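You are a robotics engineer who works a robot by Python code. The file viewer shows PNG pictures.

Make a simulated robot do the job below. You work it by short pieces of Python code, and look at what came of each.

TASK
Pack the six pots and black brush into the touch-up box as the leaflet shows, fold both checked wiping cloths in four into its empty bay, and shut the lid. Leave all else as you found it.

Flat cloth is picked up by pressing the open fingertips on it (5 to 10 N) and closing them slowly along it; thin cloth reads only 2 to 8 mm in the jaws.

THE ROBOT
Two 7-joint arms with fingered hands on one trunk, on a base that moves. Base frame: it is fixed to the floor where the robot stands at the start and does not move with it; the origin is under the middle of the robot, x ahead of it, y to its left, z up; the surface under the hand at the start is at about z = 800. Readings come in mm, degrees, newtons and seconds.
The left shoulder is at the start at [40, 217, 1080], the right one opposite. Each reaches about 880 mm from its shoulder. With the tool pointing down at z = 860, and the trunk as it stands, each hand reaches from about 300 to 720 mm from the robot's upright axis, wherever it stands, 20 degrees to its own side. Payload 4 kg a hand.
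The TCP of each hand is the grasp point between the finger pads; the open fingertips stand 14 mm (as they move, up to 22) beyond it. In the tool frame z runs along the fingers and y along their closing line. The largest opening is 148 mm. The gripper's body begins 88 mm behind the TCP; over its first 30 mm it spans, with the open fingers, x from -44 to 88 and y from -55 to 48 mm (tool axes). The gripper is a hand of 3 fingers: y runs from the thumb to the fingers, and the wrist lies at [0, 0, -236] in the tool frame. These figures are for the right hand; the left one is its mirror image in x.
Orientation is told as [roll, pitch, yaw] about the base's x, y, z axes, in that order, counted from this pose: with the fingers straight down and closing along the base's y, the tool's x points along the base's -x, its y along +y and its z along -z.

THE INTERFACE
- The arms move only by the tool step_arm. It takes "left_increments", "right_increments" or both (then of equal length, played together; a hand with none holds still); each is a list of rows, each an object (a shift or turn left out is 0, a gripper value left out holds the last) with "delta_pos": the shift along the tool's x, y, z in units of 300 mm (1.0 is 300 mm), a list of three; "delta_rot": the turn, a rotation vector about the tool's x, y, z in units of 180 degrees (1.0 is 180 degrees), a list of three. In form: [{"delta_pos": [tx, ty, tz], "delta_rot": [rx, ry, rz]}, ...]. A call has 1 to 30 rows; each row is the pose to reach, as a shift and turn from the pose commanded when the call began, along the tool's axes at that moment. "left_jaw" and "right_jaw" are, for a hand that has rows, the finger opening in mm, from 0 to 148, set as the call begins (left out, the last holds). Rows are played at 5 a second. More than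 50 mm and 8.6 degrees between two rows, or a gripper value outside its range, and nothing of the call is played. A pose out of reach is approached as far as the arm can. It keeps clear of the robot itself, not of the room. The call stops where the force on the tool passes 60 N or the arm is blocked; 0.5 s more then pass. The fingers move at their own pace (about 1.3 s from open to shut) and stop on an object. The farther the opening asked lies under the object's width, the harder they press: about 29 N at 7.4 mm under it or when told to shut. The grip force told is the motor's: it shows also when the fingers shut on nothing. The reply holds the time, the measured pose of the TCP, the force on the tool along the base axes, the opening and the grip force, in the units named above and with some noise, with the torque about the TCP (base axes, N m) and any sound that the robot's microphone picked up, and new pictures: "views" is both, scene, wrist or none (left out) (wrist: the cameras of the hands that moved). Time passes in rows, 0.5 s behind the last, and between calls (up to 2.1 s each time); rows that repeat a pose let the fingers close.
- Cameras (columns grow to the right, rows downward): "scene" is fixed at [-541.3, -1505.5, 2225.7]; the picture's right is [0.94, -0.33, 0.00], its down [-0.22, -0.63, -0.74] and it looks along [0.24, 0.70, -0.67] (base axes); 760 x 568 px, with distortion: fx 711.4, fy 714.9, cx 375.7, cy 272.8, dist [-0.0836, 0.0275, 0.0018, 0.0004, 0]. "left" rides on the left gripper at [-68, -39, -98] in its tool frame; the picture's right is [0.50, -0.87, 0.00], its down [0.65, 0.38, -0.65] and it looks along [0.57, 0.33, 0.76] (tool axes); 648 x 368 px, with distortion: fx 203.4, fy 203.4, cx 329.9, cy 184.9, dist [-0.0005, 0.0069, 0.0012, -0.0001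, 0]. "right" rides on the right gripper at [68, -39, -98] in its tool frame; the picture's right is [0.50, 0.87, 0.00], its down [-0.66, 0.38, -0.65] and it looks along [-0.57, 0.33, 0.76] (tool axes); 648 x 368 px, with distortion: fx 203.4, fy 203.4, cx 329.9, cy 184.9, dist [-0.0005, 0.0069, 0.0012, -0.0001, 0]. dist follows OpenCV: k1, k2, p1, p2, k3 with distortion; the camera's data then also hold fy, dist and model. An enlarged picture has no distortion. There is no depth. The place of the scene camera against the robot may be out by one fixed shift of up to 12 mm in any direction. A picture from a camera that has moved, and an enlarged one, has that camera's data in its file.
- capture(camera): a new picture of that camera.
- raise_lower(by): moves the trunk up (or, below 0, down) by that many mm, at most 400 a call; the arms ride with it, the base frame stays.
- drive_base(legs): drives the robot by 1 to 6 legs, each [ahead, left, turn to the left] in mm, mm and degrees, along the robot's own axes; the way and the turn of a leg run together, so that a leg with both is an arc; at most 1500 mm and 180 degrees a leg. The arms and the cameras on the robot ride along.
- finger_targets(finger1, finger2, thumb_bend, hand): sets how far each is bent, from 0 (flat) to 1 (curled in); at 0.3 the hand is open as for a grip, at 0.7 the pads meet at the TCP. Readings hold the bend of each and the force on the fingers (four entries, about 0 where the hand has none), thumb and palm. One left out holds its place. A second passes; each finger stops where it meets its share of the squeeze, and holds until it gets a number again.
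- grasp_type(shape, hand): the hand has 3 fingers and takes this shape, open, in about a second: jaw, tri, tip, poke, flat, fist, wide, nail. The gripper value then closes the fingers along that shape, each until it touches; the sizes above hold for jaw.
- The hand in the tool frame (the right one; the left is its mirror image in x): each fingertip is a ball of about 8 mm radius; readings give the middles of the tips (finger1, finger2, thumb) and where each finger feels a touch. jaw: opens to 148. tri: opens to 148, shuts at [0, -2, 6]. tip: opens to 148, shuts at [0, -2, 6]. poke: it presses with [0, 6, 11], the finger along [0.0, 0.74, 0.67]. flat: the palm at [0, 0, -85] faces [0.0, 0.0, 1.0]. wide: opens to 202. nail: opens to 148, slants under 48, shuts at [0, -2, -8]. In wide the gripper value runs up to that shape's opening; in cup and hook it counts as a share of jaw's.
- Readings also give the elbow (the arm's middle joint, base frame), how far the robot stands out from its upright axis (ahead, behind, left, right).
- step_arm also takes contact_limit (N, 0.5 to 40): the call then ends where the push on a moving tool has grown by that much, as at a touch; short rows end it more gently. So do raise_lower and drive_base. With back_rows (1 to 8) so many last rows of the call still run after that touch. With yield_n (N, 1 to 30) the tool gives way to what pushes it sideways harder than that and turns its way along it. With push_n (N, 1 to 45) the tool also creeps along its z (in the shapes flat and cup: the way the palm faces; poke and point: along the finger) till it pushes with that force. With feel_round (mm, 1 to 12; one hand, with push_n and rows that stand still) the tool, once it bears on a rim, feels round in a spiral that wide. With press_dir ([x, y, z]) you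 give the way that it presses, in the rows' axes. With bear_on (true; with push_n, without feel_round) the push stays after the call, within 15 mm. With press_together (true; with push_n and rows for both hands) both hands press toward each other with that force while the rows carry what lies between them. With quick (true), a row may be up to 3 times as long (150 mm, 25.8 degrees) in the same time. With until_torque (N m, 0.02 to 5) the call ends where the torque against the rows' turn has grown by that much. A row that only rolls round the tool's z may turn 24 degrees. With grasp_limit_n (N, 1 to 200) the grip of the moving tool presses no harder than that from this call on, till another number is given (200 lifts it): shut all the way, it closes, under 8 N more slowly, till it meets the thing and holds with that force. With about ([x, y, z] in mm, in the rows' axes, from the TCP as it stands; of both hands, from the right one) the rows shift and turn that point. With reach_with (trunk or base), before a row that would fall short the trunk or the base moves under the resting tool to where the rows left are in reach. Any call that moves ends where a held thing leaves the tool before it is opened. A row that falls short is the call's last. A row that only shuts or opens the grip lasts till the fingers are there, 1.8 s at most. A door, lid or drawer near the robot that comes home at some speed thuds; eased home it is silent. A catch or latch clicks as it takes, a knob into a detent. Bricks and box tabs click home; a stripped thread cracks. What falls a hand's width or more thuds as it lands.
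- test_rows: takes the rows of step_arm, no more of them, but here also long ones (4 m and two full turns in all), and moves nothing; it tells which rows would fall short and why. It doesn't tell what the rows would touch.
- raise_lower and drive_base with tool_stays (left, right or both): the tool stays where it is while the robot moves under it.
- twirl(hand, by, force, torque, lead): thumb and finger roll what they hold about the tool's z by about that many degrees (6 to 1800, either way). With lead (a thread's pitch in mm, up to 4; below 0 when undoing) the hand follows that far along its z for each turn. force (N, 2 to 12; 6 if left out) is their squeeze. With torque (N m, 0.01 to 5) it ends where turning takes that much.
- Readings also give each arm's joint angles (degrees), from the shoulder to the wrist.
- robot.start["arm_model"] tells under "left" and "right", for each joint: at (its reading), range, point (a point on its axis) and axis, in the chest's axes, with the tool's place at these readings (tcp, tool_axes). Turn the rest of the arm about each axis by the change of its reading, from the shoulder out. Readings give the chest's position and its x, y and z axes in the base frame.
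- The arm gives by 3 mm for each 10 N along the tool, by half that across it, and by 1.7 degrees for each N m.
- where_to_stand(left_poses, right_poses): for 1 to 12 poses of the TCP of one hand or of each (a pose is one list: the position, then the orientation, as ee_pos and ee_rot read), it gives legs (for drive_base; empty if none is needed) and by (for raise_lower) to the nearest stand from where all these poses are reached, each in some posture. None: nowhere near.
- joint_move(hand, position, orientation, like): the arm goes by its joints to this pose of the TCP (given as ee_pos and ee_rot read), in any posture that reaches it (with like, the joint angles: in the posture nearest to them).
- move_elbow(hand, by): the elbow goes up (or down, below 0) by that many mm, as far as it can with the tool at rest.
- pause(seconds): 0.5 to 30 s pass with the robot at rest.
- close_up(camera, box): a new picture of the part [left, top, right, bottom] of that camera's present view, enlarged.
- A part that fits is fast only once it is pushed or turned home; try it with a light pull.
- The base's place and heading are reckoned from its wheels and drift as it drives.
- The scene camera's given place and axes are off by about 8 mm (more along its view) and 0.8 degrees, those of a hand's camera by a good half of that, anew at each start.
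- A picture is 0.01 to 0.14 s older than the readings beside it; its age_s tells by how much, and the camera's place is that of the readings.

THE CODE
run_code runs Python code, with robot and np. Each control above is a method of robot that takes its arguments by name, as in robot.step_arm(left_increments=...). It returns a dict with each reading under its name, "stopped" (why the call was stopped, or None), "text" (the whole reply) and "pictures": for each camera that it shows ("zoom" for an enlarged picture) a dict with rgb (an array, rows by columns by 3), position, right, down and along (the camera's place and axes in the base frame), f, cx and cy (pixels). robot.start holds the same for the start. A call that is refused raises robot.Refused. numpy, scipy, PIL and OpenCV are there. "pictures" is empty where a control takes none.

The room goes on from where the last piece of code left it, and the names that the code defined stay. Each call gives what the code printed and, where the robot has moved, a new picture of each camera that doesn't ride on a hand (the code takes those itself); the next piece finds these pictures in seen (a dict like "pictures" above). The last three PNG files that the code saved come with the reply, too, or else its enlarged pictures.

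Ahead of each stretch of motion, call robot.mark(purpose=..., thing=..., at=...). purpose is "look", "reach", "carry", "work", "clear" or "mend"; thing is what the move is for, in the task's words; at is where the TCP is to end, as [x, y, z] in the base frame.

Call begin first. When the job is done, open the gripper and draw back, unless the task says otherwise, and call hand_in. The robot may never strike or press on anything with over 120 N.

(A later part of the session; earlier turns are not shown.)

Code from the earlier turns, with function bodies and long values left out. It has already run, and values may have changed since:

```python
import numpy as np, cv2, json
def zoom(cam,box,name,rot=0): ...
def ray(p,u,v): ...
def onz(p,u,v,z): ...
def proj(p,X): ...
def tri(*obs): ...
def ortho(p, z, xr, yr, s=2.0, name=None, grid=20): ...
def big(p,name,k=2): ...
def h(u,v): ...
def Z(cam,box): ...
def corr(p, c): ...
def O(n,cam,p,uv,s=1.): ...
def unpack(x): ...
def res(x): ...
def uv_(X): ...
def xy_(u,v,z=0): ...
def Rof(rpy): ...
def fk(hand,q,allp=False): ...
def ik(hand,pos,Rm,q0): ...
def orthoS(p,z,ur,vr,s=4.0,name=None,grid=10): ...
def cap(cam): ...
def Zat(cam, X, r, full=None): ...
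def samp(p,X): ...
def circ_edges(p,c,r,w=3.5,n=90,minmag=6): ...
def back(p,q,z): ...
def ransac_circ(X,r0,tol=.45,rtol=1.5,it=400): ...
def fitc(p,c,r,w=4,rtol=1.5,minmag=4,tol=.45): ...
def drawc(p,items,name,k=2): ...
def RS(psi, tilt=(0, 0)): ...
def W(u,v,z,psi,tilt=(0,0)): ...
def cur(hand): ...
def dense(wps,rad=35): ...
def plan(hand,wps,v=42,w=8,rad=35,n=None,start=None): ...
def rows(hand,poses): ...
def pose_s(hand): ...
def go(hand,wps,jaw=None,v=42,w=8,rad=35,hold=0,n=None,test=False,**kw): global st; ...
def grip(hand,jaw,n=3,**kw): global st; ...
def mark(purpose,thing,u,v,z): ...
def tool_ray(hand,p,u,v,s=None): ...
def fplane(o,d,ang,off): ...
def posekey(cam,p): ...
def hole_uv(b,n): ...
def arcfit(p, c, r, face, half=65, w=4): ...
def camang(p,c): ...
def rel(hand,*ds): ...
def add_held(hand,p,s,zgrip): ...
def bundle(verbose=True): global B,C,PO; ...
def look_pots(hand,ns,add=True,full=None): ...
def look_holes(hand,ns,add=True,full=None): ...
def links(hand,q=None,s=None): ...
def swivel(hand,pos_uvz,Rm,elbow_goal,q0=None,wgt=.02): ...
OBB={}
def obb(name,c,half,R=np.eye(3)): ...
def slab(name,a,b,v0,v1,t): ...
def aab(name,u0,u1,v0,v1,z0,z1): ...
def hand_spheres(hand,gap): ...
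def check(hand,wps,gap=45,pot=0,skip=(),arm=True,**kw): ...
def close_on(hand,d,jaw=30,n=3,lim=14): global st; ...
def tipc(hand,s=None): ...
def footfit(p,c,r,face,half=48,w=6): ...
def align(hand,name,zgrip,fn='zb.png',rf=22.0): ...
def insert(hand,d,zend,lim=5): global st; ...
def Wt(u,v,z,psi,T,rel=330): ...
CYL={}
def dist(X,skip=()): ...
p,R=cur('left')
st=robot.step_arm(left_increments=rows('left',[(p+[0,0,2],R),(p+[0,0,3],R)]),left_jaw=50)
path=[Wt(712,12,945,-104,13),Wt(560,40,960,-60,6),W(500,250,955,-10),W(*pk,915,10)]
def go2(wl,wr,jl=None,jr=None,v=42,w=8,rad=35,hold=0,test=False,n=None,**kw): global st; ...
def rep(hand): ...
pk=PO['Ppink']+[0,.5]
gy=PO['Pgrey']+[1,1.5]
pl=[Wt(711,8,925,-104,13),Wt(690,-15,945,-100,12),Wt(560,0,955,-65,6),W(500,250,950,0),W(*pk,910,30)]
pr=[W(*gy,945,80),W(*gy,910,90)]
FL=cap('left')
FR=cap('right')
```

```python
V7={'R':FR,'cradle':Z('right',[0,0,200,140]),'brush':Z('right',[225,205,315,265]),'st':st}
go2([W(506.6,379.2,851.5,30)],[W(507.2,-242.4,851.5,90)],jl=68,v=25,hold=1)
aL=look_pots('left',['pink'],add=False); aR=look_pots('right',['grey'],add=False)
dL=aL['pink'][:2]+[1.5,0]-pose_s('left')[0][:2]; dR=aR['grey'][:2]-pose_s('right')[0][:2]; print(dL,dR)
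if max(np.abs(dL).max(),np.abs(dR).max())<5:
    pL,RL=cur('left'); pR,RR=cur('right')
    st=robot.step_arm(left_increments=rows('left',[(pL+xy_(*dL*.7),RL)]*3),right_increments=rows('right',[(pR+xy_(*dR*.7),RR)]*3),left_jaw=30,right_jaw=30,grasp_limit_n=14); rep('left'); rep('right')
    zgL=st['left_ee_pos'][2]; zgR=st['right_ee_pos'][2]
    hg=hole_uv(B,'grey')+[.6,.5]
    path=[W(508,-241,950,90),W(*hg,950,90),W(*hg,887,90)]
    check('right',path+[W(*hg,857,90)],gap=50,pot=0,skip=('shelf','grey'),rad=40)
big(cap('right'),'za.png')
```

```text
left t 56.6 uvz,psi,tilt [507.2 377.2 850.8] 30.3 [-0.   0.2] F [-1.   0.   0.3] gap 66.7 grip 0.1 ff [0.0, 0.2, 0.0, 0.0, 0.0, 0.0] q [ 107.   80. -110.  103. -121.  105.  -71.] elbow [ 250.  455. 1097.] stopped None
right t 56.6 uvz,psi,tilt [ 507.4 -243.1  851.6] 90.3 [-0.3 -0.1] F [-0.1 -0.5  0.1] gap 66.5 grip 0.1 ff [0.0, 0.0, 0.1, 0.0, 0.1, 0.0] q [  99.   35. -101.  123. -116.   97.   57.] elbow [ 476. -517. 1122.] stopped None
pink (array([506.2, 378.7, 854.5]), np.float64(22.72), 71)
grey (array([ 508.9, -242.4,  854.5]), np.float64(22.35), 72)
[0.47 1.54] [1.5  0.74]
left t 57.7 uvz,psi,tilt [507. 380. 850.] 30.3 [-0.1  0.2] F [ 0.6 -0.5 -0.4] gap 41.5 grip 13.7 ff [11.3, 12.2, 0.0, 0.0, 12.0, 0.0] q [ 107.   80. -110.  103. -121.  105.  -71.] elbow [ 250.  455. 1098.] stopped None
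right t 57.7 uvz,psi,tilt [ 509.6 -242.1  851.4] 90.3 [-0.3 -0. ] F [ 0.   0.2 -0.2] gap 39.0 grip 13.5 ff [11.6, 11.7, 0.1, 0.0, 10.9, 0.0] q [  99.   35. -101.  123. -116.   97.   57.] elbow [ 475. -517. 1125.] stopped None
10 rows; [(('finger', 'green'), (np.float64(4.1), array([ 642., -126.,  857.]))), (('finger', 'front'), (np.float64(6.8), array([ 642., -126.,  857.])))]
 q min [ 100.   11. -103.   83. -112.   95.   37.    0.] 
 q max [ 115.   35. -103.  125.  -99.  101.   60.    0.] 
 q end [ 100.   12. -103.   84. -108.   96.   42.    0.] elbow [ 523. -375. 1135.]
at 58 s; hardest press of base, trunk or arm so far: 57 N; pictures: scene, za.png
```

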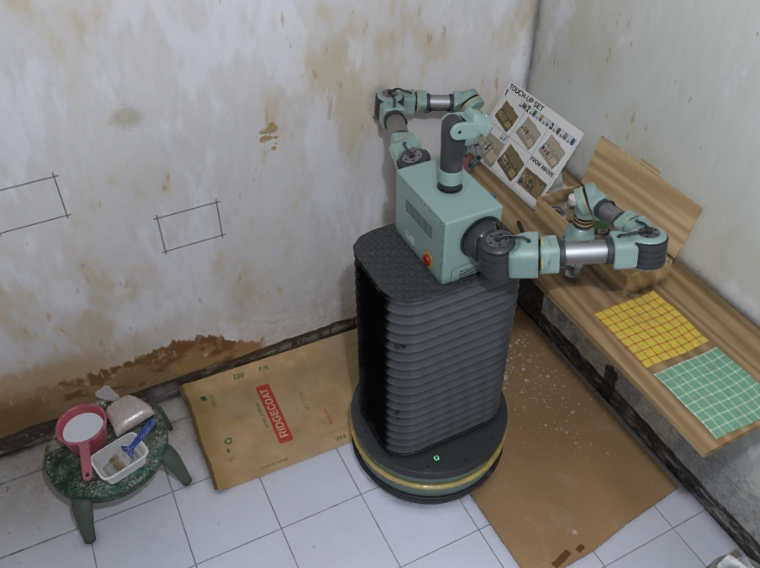

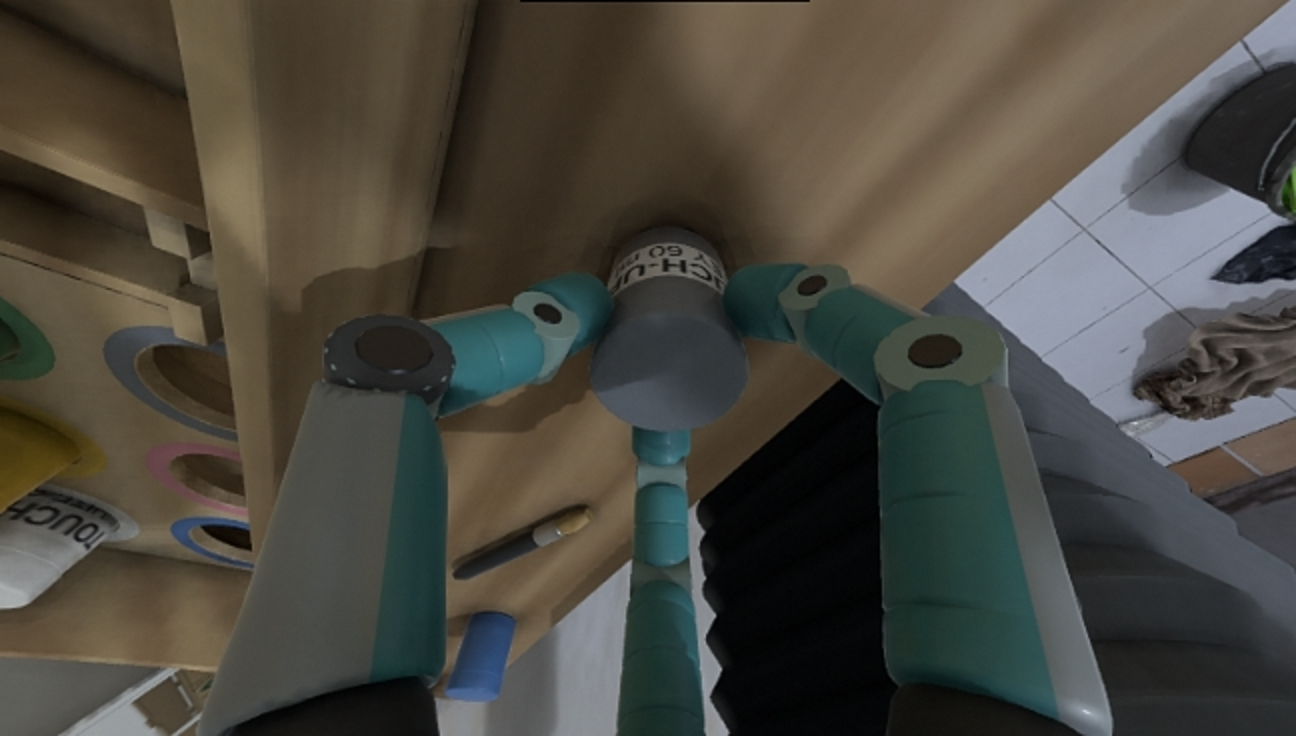

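```python
hg=hg-uv_(tipc('right'))[:2]
mark('carry','grey pot',*hg,857)
go('right',[W(509,-241,950,90),W(*hg,950,90),W(*hg,887,90)],v=38,rad=35,hold=1)
F=cap('right'); V8={'R':F,'cradle':Z('right',[180,20,440,170])}; d,p=align('right','grey',zgR); big(F,'za.png')
```

```text
right t 60.4 uvz,psi,tilt [ 645.6 -125.2  885.6] 89.9 [ 0.3 -0.3] F [ 0.8  0.4 -1. ] gap 39.1 grip 13.9 ff [12.9, 13.0, 0.1, 0.0, 11.1, 0.1] q [ 101.   11. -101.   79. -108.  100.   36.] elbow [ 522. -372. 1144.] stopped None
tcp [ 645.55 -125.19  885.6 ] axis [ 643.21 -126.09  885.61] top [ 641.11 -122.07  888.2 ] 0.11 foot [ 642.96 -124.85  834.2 ] 0.01 49 ring [ 642.01 -124.91  827.27] 0.01 87
ring-foot [-0.94 -0.06 -6.93] ring-top [  0.91  -2.83 -60.93]
at 60 s; hardest press of base, trunk or arm so far: 57 N; pictures: scene, zb.png, za.png
```

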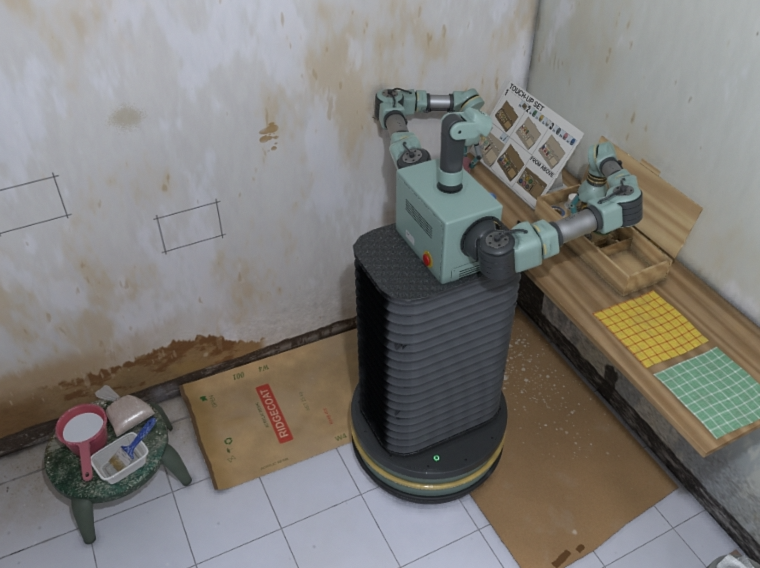

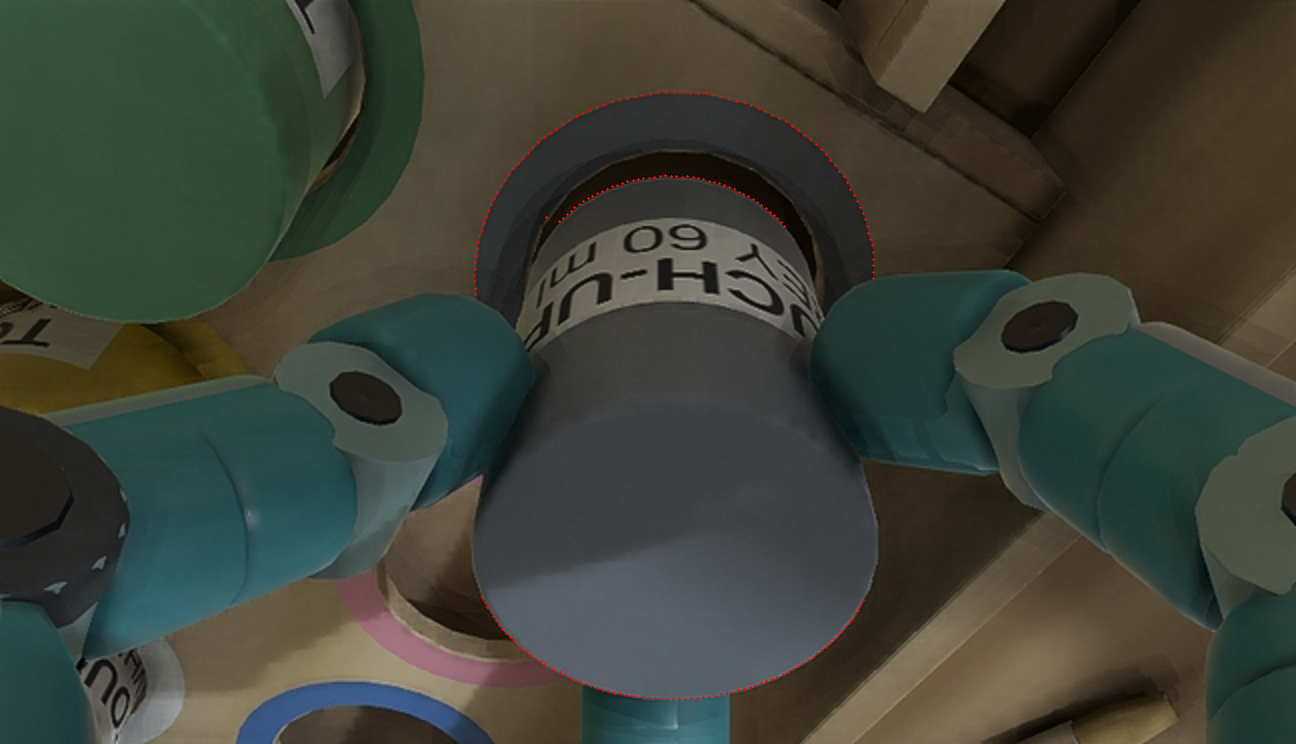

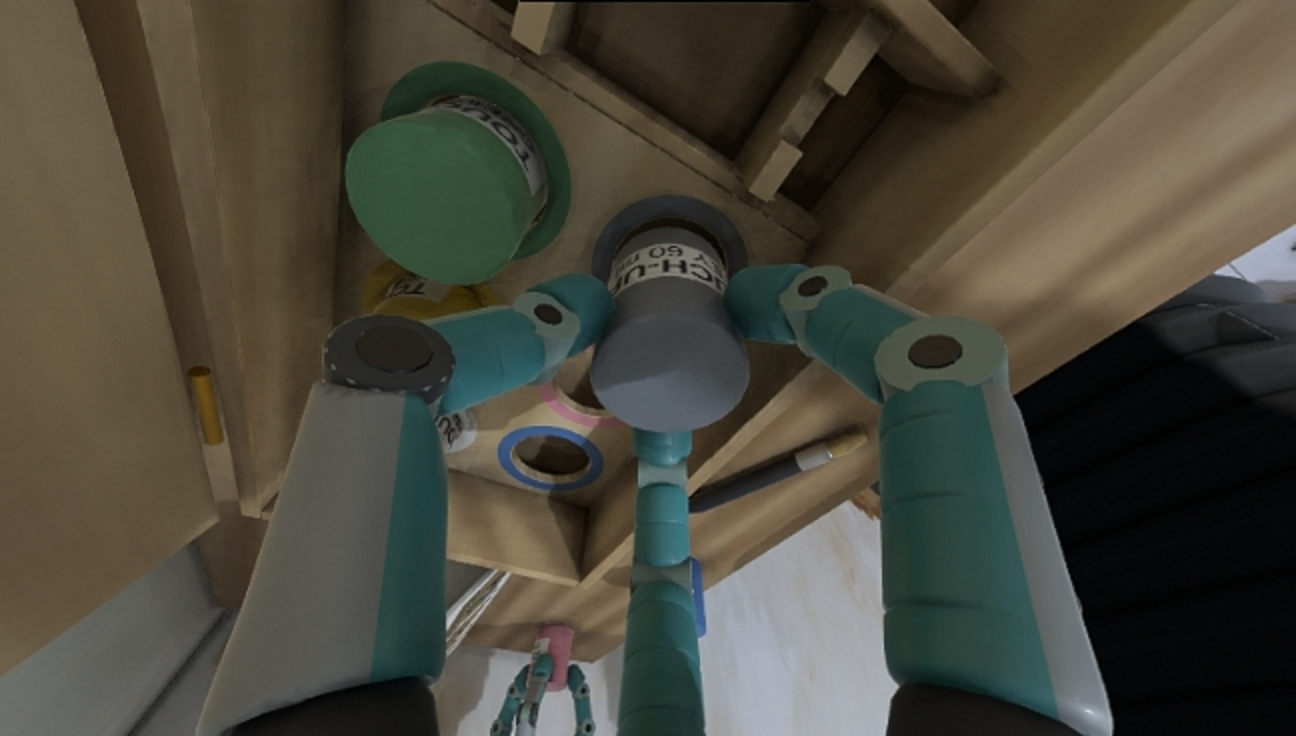

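```python
insert('right',(-.9,-.3),zgR+5,lim=4.5)
F=cap('right'); V9={'R':F,'cradle':Z('right',[220,0,520,130])}; big(F,'za.png')
```

```text
right t 62.6 uvz,psi,tilt [ 644.2 -124.9  858.1] 89.9 [ 0.3 -0.3] F [-0.7 -0.9 -0.7] gap 39.1 grip 14.2 ff [13.5, 13.0, 0.1, 0.0, 10.6, 0.1] q [  98.   11. -102.   80. -110.   98.   38.] elbow [ 525. -371. 1121.] stopped None
at 63 s; hardest press of base, trunk or arm so far: 57 N; pictures: scene, za.png
```

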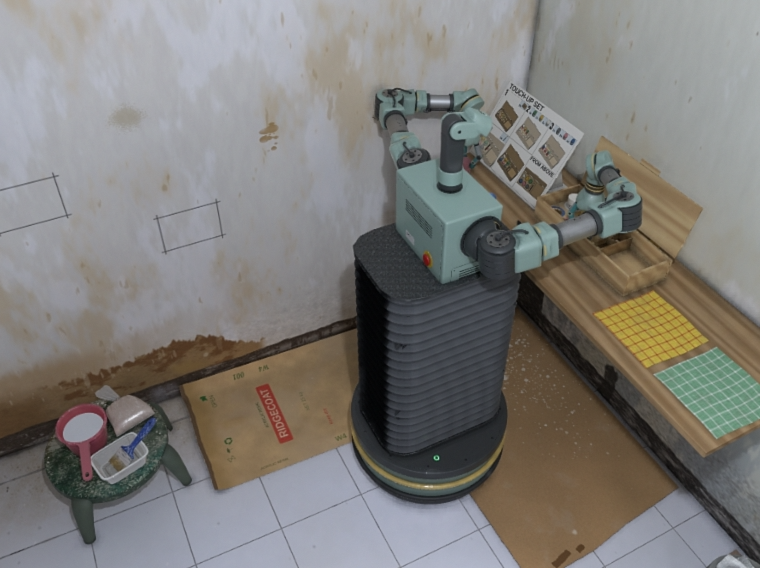

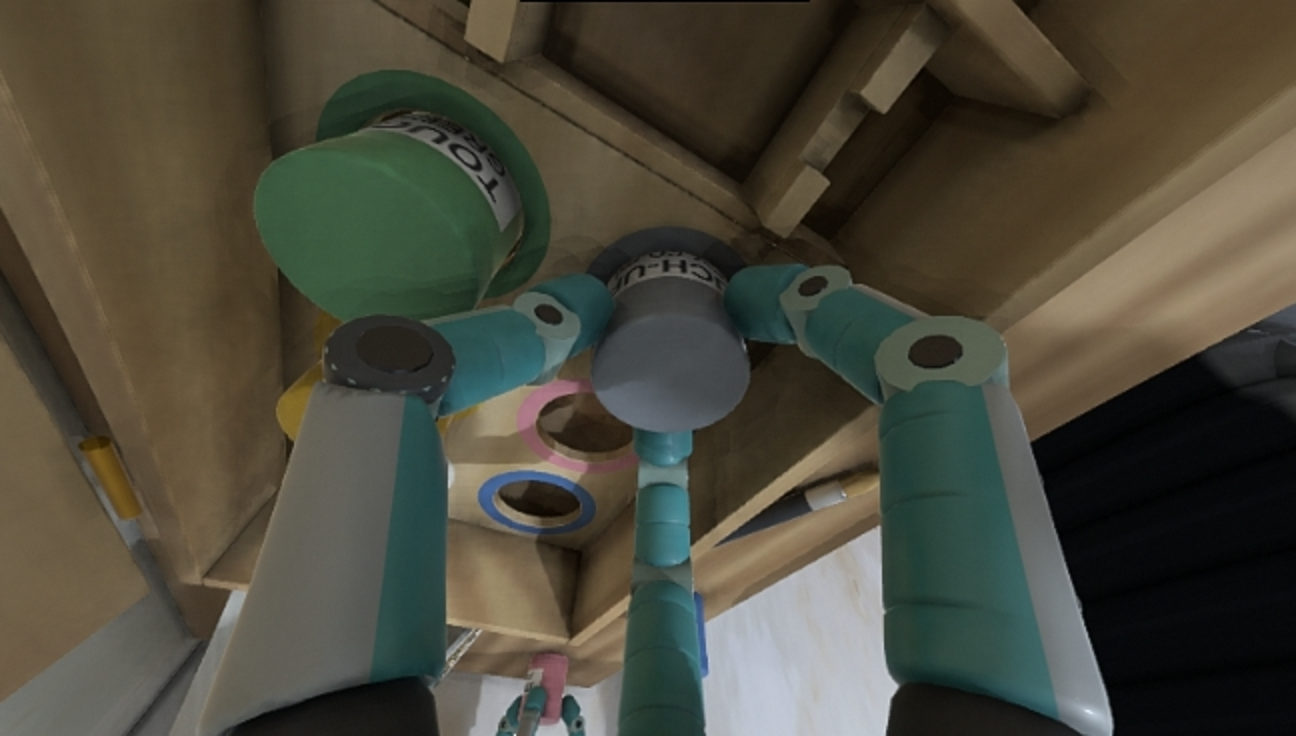

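```python
CYL['grey']=(hole_uv(B,'grey')+[1,1],860.5); del CYL['pink']
hp=hole_uv(B,'pink')-uv_(tipc('left'))[:2]+[0,.5]
pl=[W(506,378,952,32),W(535,40,955,75),W(hp[0]-5,hp[1],952,90),W(*hp,886,90)]
pr=[W(643,-125,930,90),W(540,-250,965,85)]
check('left',pl+[W(*hp,856,90)],gap=50,skip=('shelf',),rad=40)
check('left',pl,gap=42,pot=50,skip=('shelf',),rad=40,arm=False)
mark('clear','grey pot',540,-250,965)
grip('right',51,n=2)
go('right',pr,rad=30)
```

```text
18 rows; [(('finger', 'yellow'), (np.float64(4.3), array([640., -55., 856.]))), (('finger', 'front'), (np.float64(5.4), array([640., -55., 856.]))), (('finger', 'grey'), (np.float64(6.2), array([640., -55., 856.]))), (('forearm', 'sidewall'), (np.float64(23.0), array([507., 380., 866.])))]
 q min [ 100.   18. -103.   89. -128.   97.  -79.    0.] 
 q max [ 118.   82. -103.  120. -101.  128.   40.    0.] 
 q end [ 100.   18. -103.   89. -110.   97.   40.    0.] elbow [ 514.  191. 1132.]
17 rows; [(('pot', 'front'), (np.float64(16.9), array([637., -55., 926.]))), (('finger', 'front'), (np.float64(17.1), array([640., -55., 886.]))), (('finger', 'yellow'), (np.float64(24.0), array([640., -55., 886.]))), (('pot', 'grey'), (np.float64(25.5), array([640., -55., 886.])))]
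right t 64.0 uvz,psi,tilt [ 644.  -124.7  858.3] 89.9 [ 0.3 -0.3] F [-0.1 -0.5  0.6] gap 51.5 grip 0.0 ff [0.0, 0.0, 0.1, 0.0, 0.0, 0.0] q [  98.   11. -102.   80. -110.   98.   38.] elbow [ 525. -371. 1121.] stopped None
   tips [[28.6, 16.6, 6.2], [-29.0, 17.3, 5.5], [0.8, -33.7, 5.8]]
right t 66.1 uvz,psi,tilt [ 539.7 -252.   963.5] 85.3 [0. 0.] F [ 0.3 -0.  -0.5] gap 52.0 grip 0.0 ff [0.0, 0.1, 0.0, 0.0, 0.0, 0.0] q [ 112.   35.  -97.  112. -105.  107.   47.] elbow [ 460. -518. 1194.] stopped None
at 66 s; hardest press of base, trunk or arm so far: 57 N; pictures: scene
```

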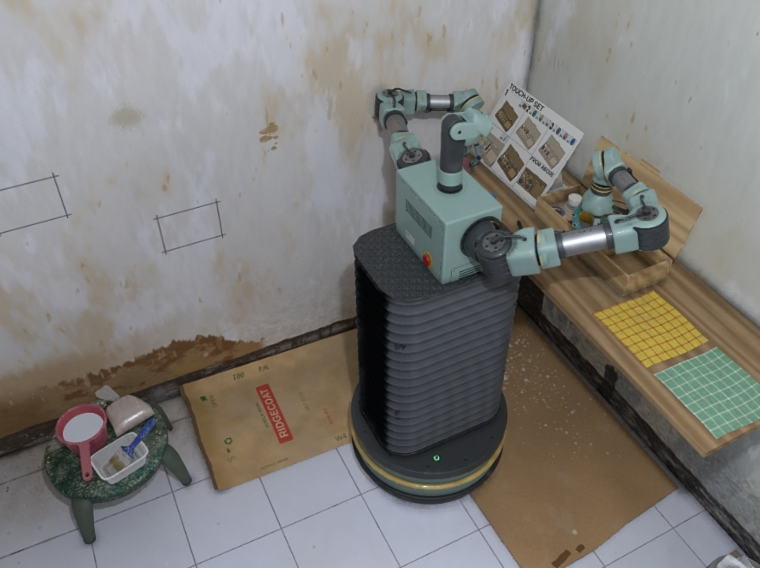

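```python
mark('carry','pink pot',*hp,856)
go('left',pl,rad=40,v=40,hold=1)
F=cap('left'); d,p=align('left','pink',zgL); big(F,'za.png')
```

```text
left t 70.7 uvz,psi,tilt [640.  -57.3 884.6] 89.7 [ 0.2 -0.1] F [-0.3  0.2 -1.1] gap 40.8 grip 13.5 ff [10.9, 10.9, 0.0, 0.0, 13.6, 0.0] q [  96.   18.  -92.   86. -119.  110.   31.] elbow [ 518.  190. 1112.] stopped None
tcp [640.05 -57.31 884.6 ] axis [640.22 -57.63 884.6 ] top [637.98 -60.12 888.6 ] 0.11 foot [639.31 -56.93 834.6 ] 0.02 49 ring [640.75 -55.37 827.27] 0.09 90
ring-foot [ 1.44  1.56 -7.33] ring-top [  2.78   4.75 -61.33]
at 71 s; hardest press of base, trunk or arm so far: 57 N; pictures: scene, zb.png, za.png
```

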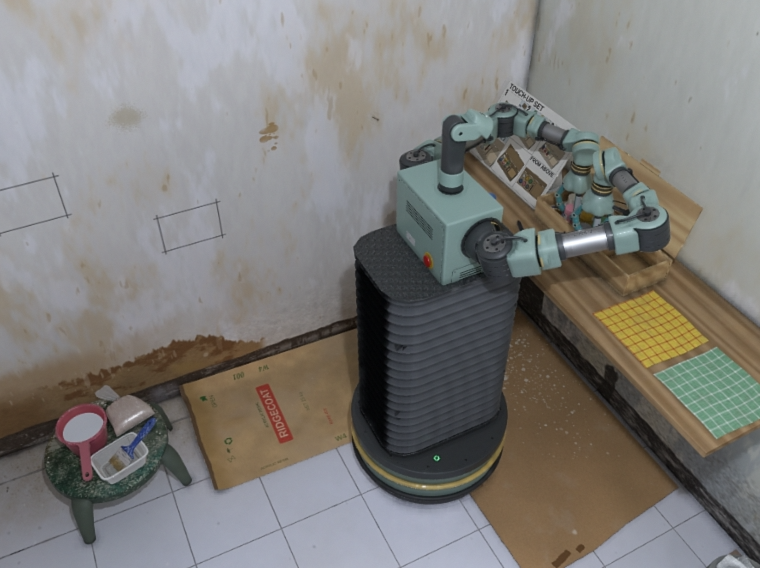

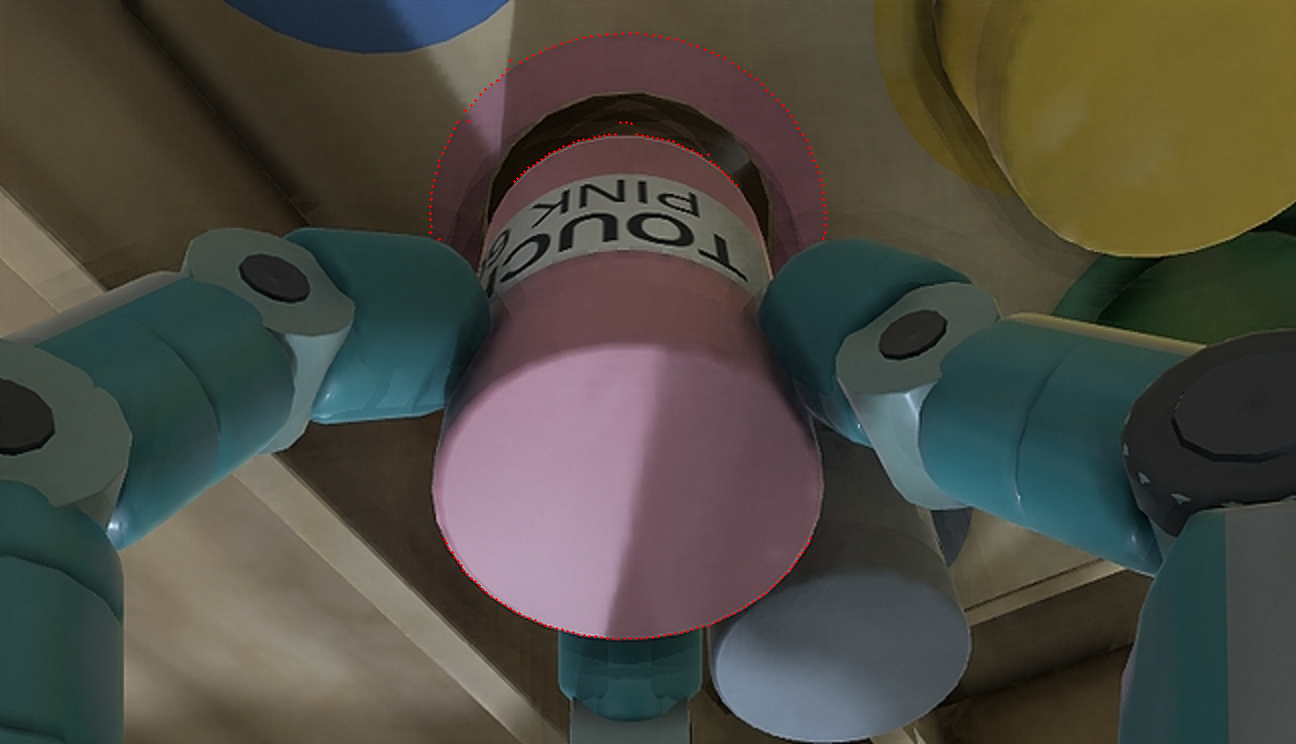

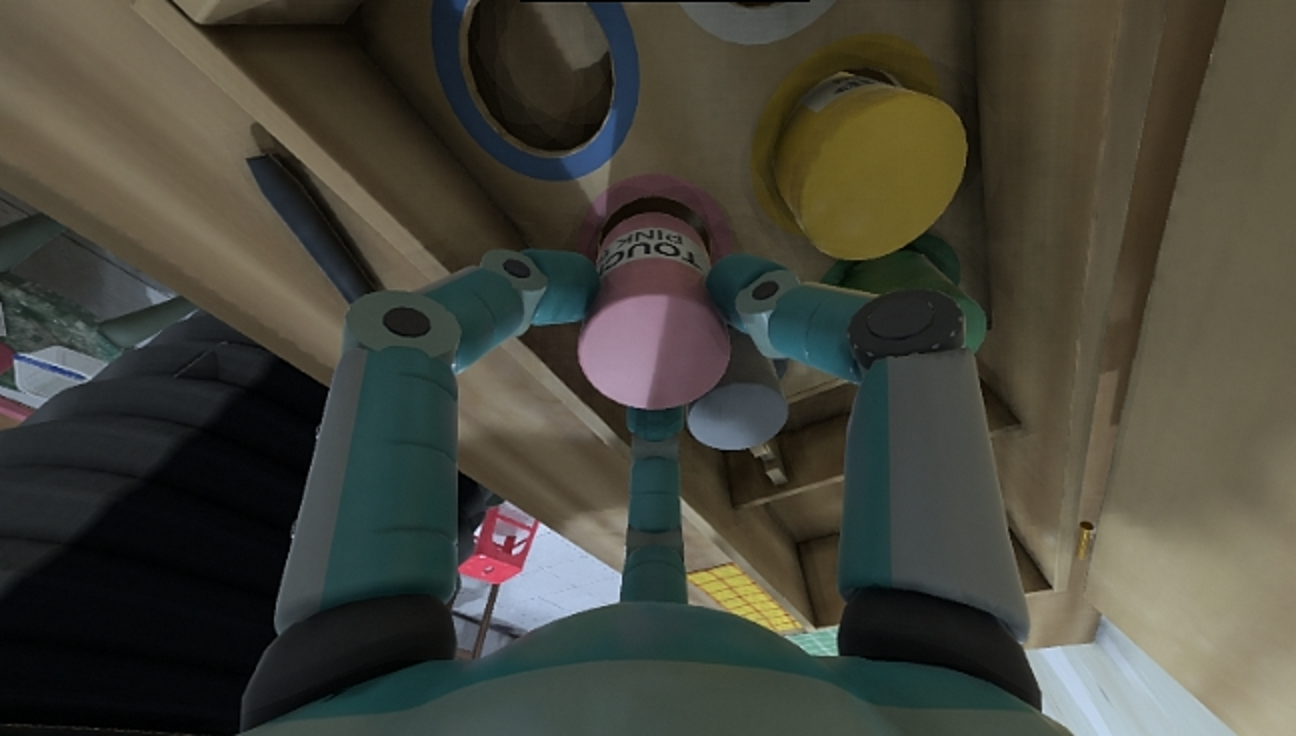

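```python
insert('left',(1.4,1.5),zgL+5,lim=4.5)
F=cap('left'); big(F,'za.png')
CYL['pink']=(hole_uv(B,'pink'),860.5)
hb=hole_uv(B,'blue')
for psi,T,rel_ in [(-15,0,330),(-15,10,330),(-20,10,330),(-10,10,330),(-15,13,330),(-20,10,310),(-15,10,350)]:
    z={0:866,10:863,13:861}[T]; print(psi,T,rel_,z)
    R=Wt(*hb,z,psi,T,rel_); worst={}
    for x,r,n in hand_spheres('left',48):
        X=uv_(R[0]+R[1]@x)
        for o in ['front','leftw','white','pink','leaflet']:
            d=dist(X,[k for k in list(OBB)+list(CYL) if k!=o])[0]-r; worst[o]=round(min(worst.get(o,99),d),1)
    print('  ',{k:float(v) for k,v in worst.items()})
```

```text
left t 73.1 uvz,psi,tilt [640.5 -55.9 857. ] 89.7 [ 0.2 -0. ] F [-1.1 -1.9  0. ] gap 40.9 grip 14.0 ff [11.6, 11.5, 0.0, 0.0, 14.8, 0.0] q [  93.   19.  -93.   86. -121.  107.   33.] elbow [ 518.  191. 1092.] stopped None
-15 0 330 866
   {'front': -3.0, 'leftw': -7.1, 'white': 8.3, 'pink': 8.4, 'leaflet': 26.8}
-15 10 330 863
   {'front': 0.3, 'leftw': -3.0, 'white': 1.4, 'pink': 3.3, 'leaflet': 28.3}
-20 10 330 863
   {'front': 2.9, 'leftw': -4.6, 'white': 0.2, 'pink': 4.8, 'leaflet': 25.5}
-10 10 330 863
   {'front': -2.0, 'leftw': -0.7, 'white': 3.4, 'pink': 2.3, 'leaflet': 28.3}
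-15 13 330 861
   {'front': 1.1, 'leftw': -2.2, 'white': -1.2, 'pink': 1.0, 'leaflet': 28.3}
-20 10 310 863
   {'front': 2.0, 'leftw': -4.9, 'white': 2.7, 'pink': 3.7, 'leaflet': 25.5}
-15 10 350 863
   {'front': 0.5, 'leftw': -3.9, 'white': -0.2, 'pink': 5.1, 'leaflet': 23.4}
at 73 s; hardest press of base, trunk or arm so far: 57 N; pictures: scene, za.png
```

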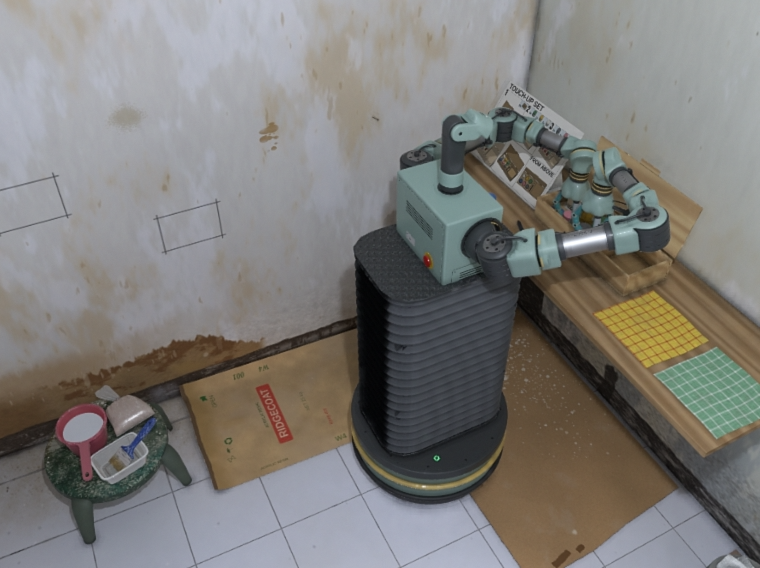

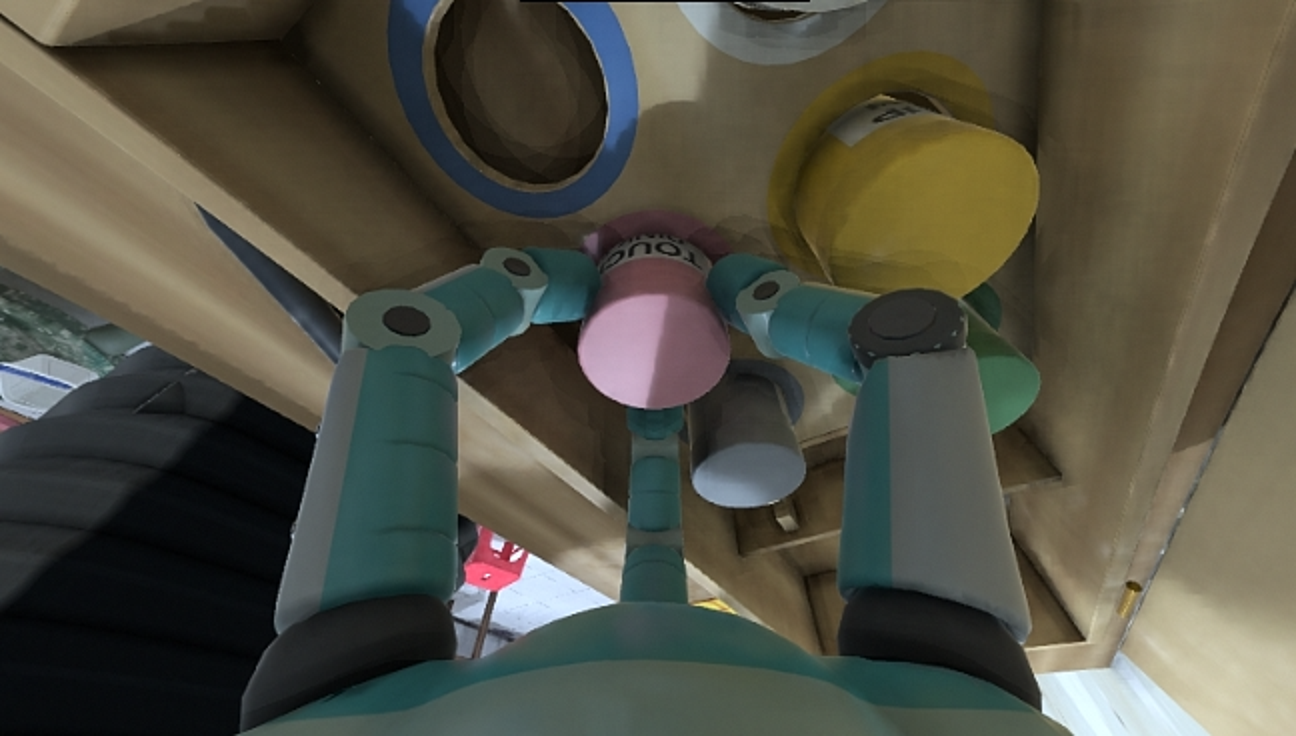

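```python
bl=np.array([463.9,151.5])
path=[W(640,-56,930,90),Wt(540,40,945,40,6),Wt(bl[0]+3,bl[1]-3,900,-11,12)]
check('left',path+[Wt(*bl,848,-11,12)],gap=51,skip=('shelf','pink','blue'),rad=35)
mark('clear','pink pot',640,-56,930)
grip('left',51,n=2)
mark('reach','blue pot',*bl,848)
go('left',path,rad=35)
F=cap('left'); a=look_pots('left',['blue'],add=False,full=F); big(F,'za.png')
```

```text
18 rows; [(('finger', 'front'), (np.float64(8.4), array([640., -56., 873.]))), (('finger', 'yellow'), (np.float64(13.8), array([640., -56., 873.]))), (('finger', 'grey'), (np.float64(14.6), array([640., -56., 873.])))]
 q min [ 100.   18. -103.   89. -119.   98.  -66.    0.] 
 q max [ 113.   54. -103.  129.  -99.  116.   38.    0.] 
 q end [ 100.   54. -103.  129. -119.  113.  -64.    0.] elbow [ 400.  378. 1114.]
left t 74.4 uvz,psi,tilt [640.1 -54.9 855.5] 89.6 [ 0.2 -0.1] F [-0.6  0.1  0.1] gap 50.5 grip 0.1 ff [0.0, 0.0, 0.0, 0.0, 0.0, 0.0] q [  93.   19.  -93.   86. -121.  107.   33.] elbow [ 518.  191. 1092.] stopped None
   tips [[-28.2, 15.7, 6.5], [29.2, 15.9, 5.8], [0.3, -33.0, 6.6]]
left t 78.7 uvz,psi,tilt [465.6 149.4 900. ] -10.9 [ 9.  -7.9] F [0.4 0.1 0.1] gap 51.2 grip 0.1 ff [0.0, 0.1, 0.1, 0.1, 0.1, 0.0] q [ 111.   52. -107.  125. -110.  113.  -67.] elbow [ 398.  371. 1163.] stopped None
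blue (array([464.3, 151.4, 854.5]), np.float64(22.62), 69)
at 79 s; hardest press of base, trunk or arm so far: 57 N; pictures: scene, za.png
```

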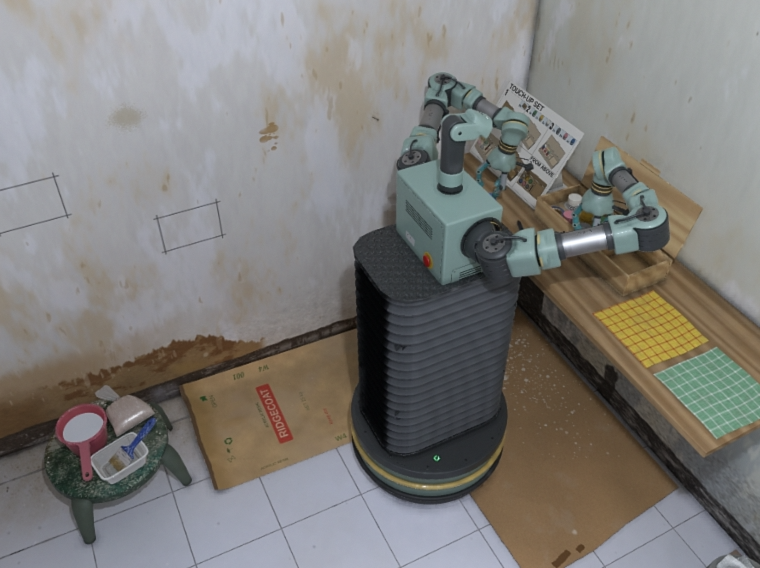

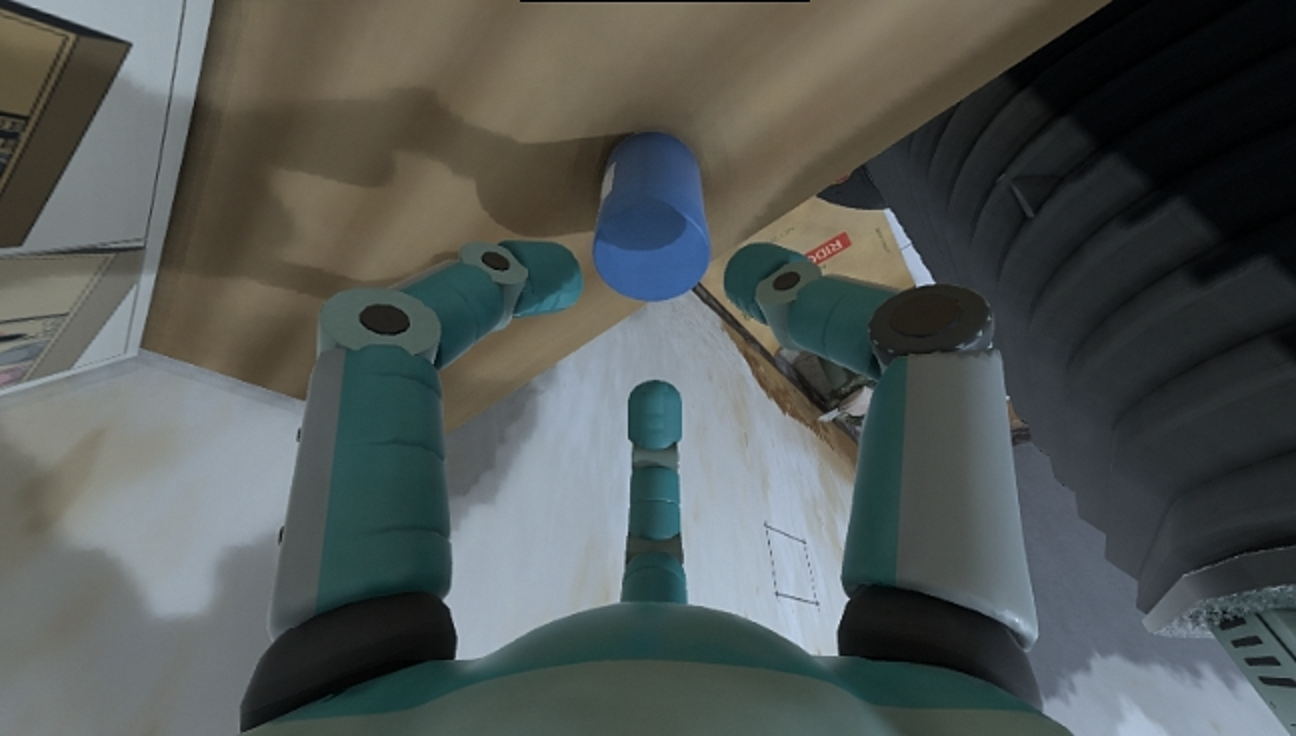

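```python
tg=np.array([464.3,151.4])+2.0*np.array([np.cos(np.radians(319)),np.sin(np.radians(319))])
go('left',[Wt(*tg,849,-11,12)],jaw=66,v=22,hold=1)
a=look_pots('left',['blue'],add=False)
d=a['blue'][:2]+2.3*np.array([np.cos(np.radians(319)),np.sin(np.radians(319))])-pose_s('left')[0][:2]; print(d)
if np.abs(d).max()<5:
    close_on('left',(d[0]*.8,d[1]*.8,0)); zg=st['left_ee_pos'][2]
    if 37<st['left_finger_gap']<46:
        t_=hb+[1.8,-1.5]-uv_(tipc('left'))[:2]
        path=[Wt(467,149,948,-11,12),Wt(t_[0]-4,t_[1],950,-11,12),Wt(*t_,884,-11,12)]
        check('left',path,gap=42,pot=49,skip=('shelf','blue'),rad=35)
```

```text
left t 80.1 uvz,psi,tilt [467.  149.  850.3] -10.9 [ 9.  -7.9] F [ 1.3 -0.2 -0.5] gap 66.1 grip 0.0 ff [0.0, 0.1, 0.0, 0.0, 0.1, 0.0] q [ 104.   51. -109.  126. -115.  108.  -63.] elbow [ 404.  366. 1128.] stopped None
blue (array([463.7, 152.8, 854.5]), np.float64(22.81), 82)
[-1.53  2.32]
left t 81.2 uvz,psi,tilt [467.  150.7 848.7] -10.8 [ 8.9 -7.8] F [-0.4  0.1  1. ] gap 42.3 grip 14.4 ff [10.6, 10.9, 0.0, 0.1, 10.4, 0.0] q [ 104.   52. -109.  126. -115.  108.  -63.] elbow [ 404.  369. 1130.] stopped None
   tips [[-24.4, 14.4, 4.7], [23.7, 14.6, 4.7], [-0.1, -26.6, 4.9]]
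11 rows; [(('finger', 'front'), (np.float64(14.1), array([641.,  12., 884.]))), (('finger', 'leftw'), (np.float64(14.1), array([641.,  12., 884.]))), (('finger', 'pink'), (np.float64(15.7), array([641.,  12., 884.]))), (('pot', 'leftw'), (np.float64(18.1), array([639.,  12., 923.]))), (('pot', 'front'), (np.float64(18.7), array([639.,  12., 923.]))), (('finger', 'white'), (np.float64(20.4), array([641.,  12., 884.]))), (('pot', 'pink'), (np.float64(23.3), array([641.,  12., 884.]))), (('finger', 'leaflet'), (np.float64(24.3), array([619.,  27., 949.])))]
 q min [ 102.   20. -103.   80. -117.  114.  -84.    0.] 
 q max [ 115.   53. -103.  129. -107.  121.  -64.    0.] 
 q end [ 102.   20. -103.   81. -113.  116.  -81.    0.] elbow [ 509.  201. 1142.]
at 81 s; hardest press of base, trunk or arm so far: 57 N; pictures: scene, 214_zoom.png
```

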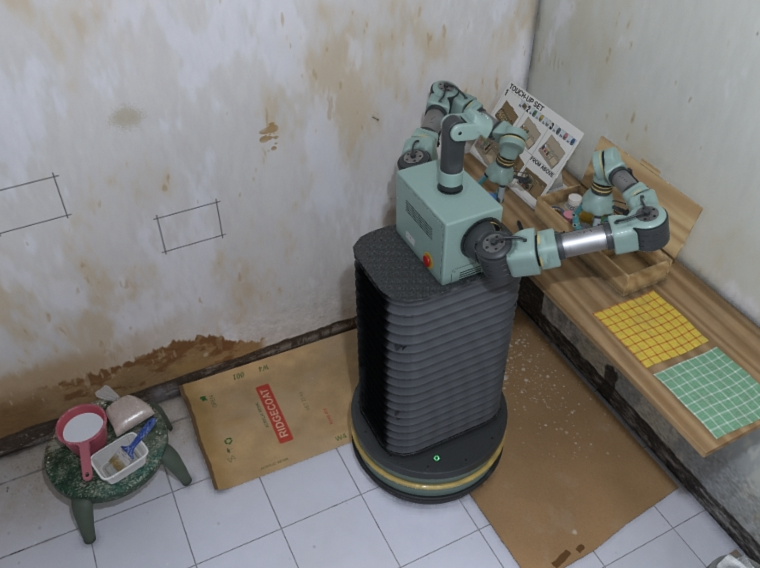

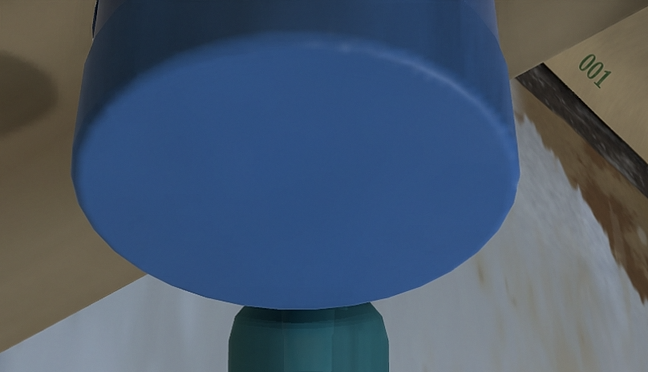

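```python
mark('carry','blue pot',*t_,863)
go('left',path,rad=35,v=38,hold=1)
F=cap('left'); d,p=align('left','blue',zg); big(F,'za.png')
```

```text
left t 84.9 uvz,psi,tilt [640.7  11.5 884.9] -11.2 [ 9. -8.] F [ 0.9  0.5 -1.7] gap 42.5 grip 14.0 ff [10.6, 10.7, 0.0, 0.0, 10.9, 0.1] q [ 103.   19. -108.   78. -107.  112.  -82.] elbow [ 509.  190. 1150.] stopped None
tcp [640.71  11.47 884.9 ] axis [640.21  12.34 885.1 ] top [635.62  14.76 890.2 ] 0.09 foot [637.82  12.71 836.2 ] 0.07 43 ring [638.66  14.27 827.27] 0.11 90
ring-foot [ 0.84  1.57 -8.93] ring-top [  3.05  -0.49 -62.93]
at 85 s; hardest press of base, trunk or arm so far: 57 N; pictures: scene, zb.png, za.png
```

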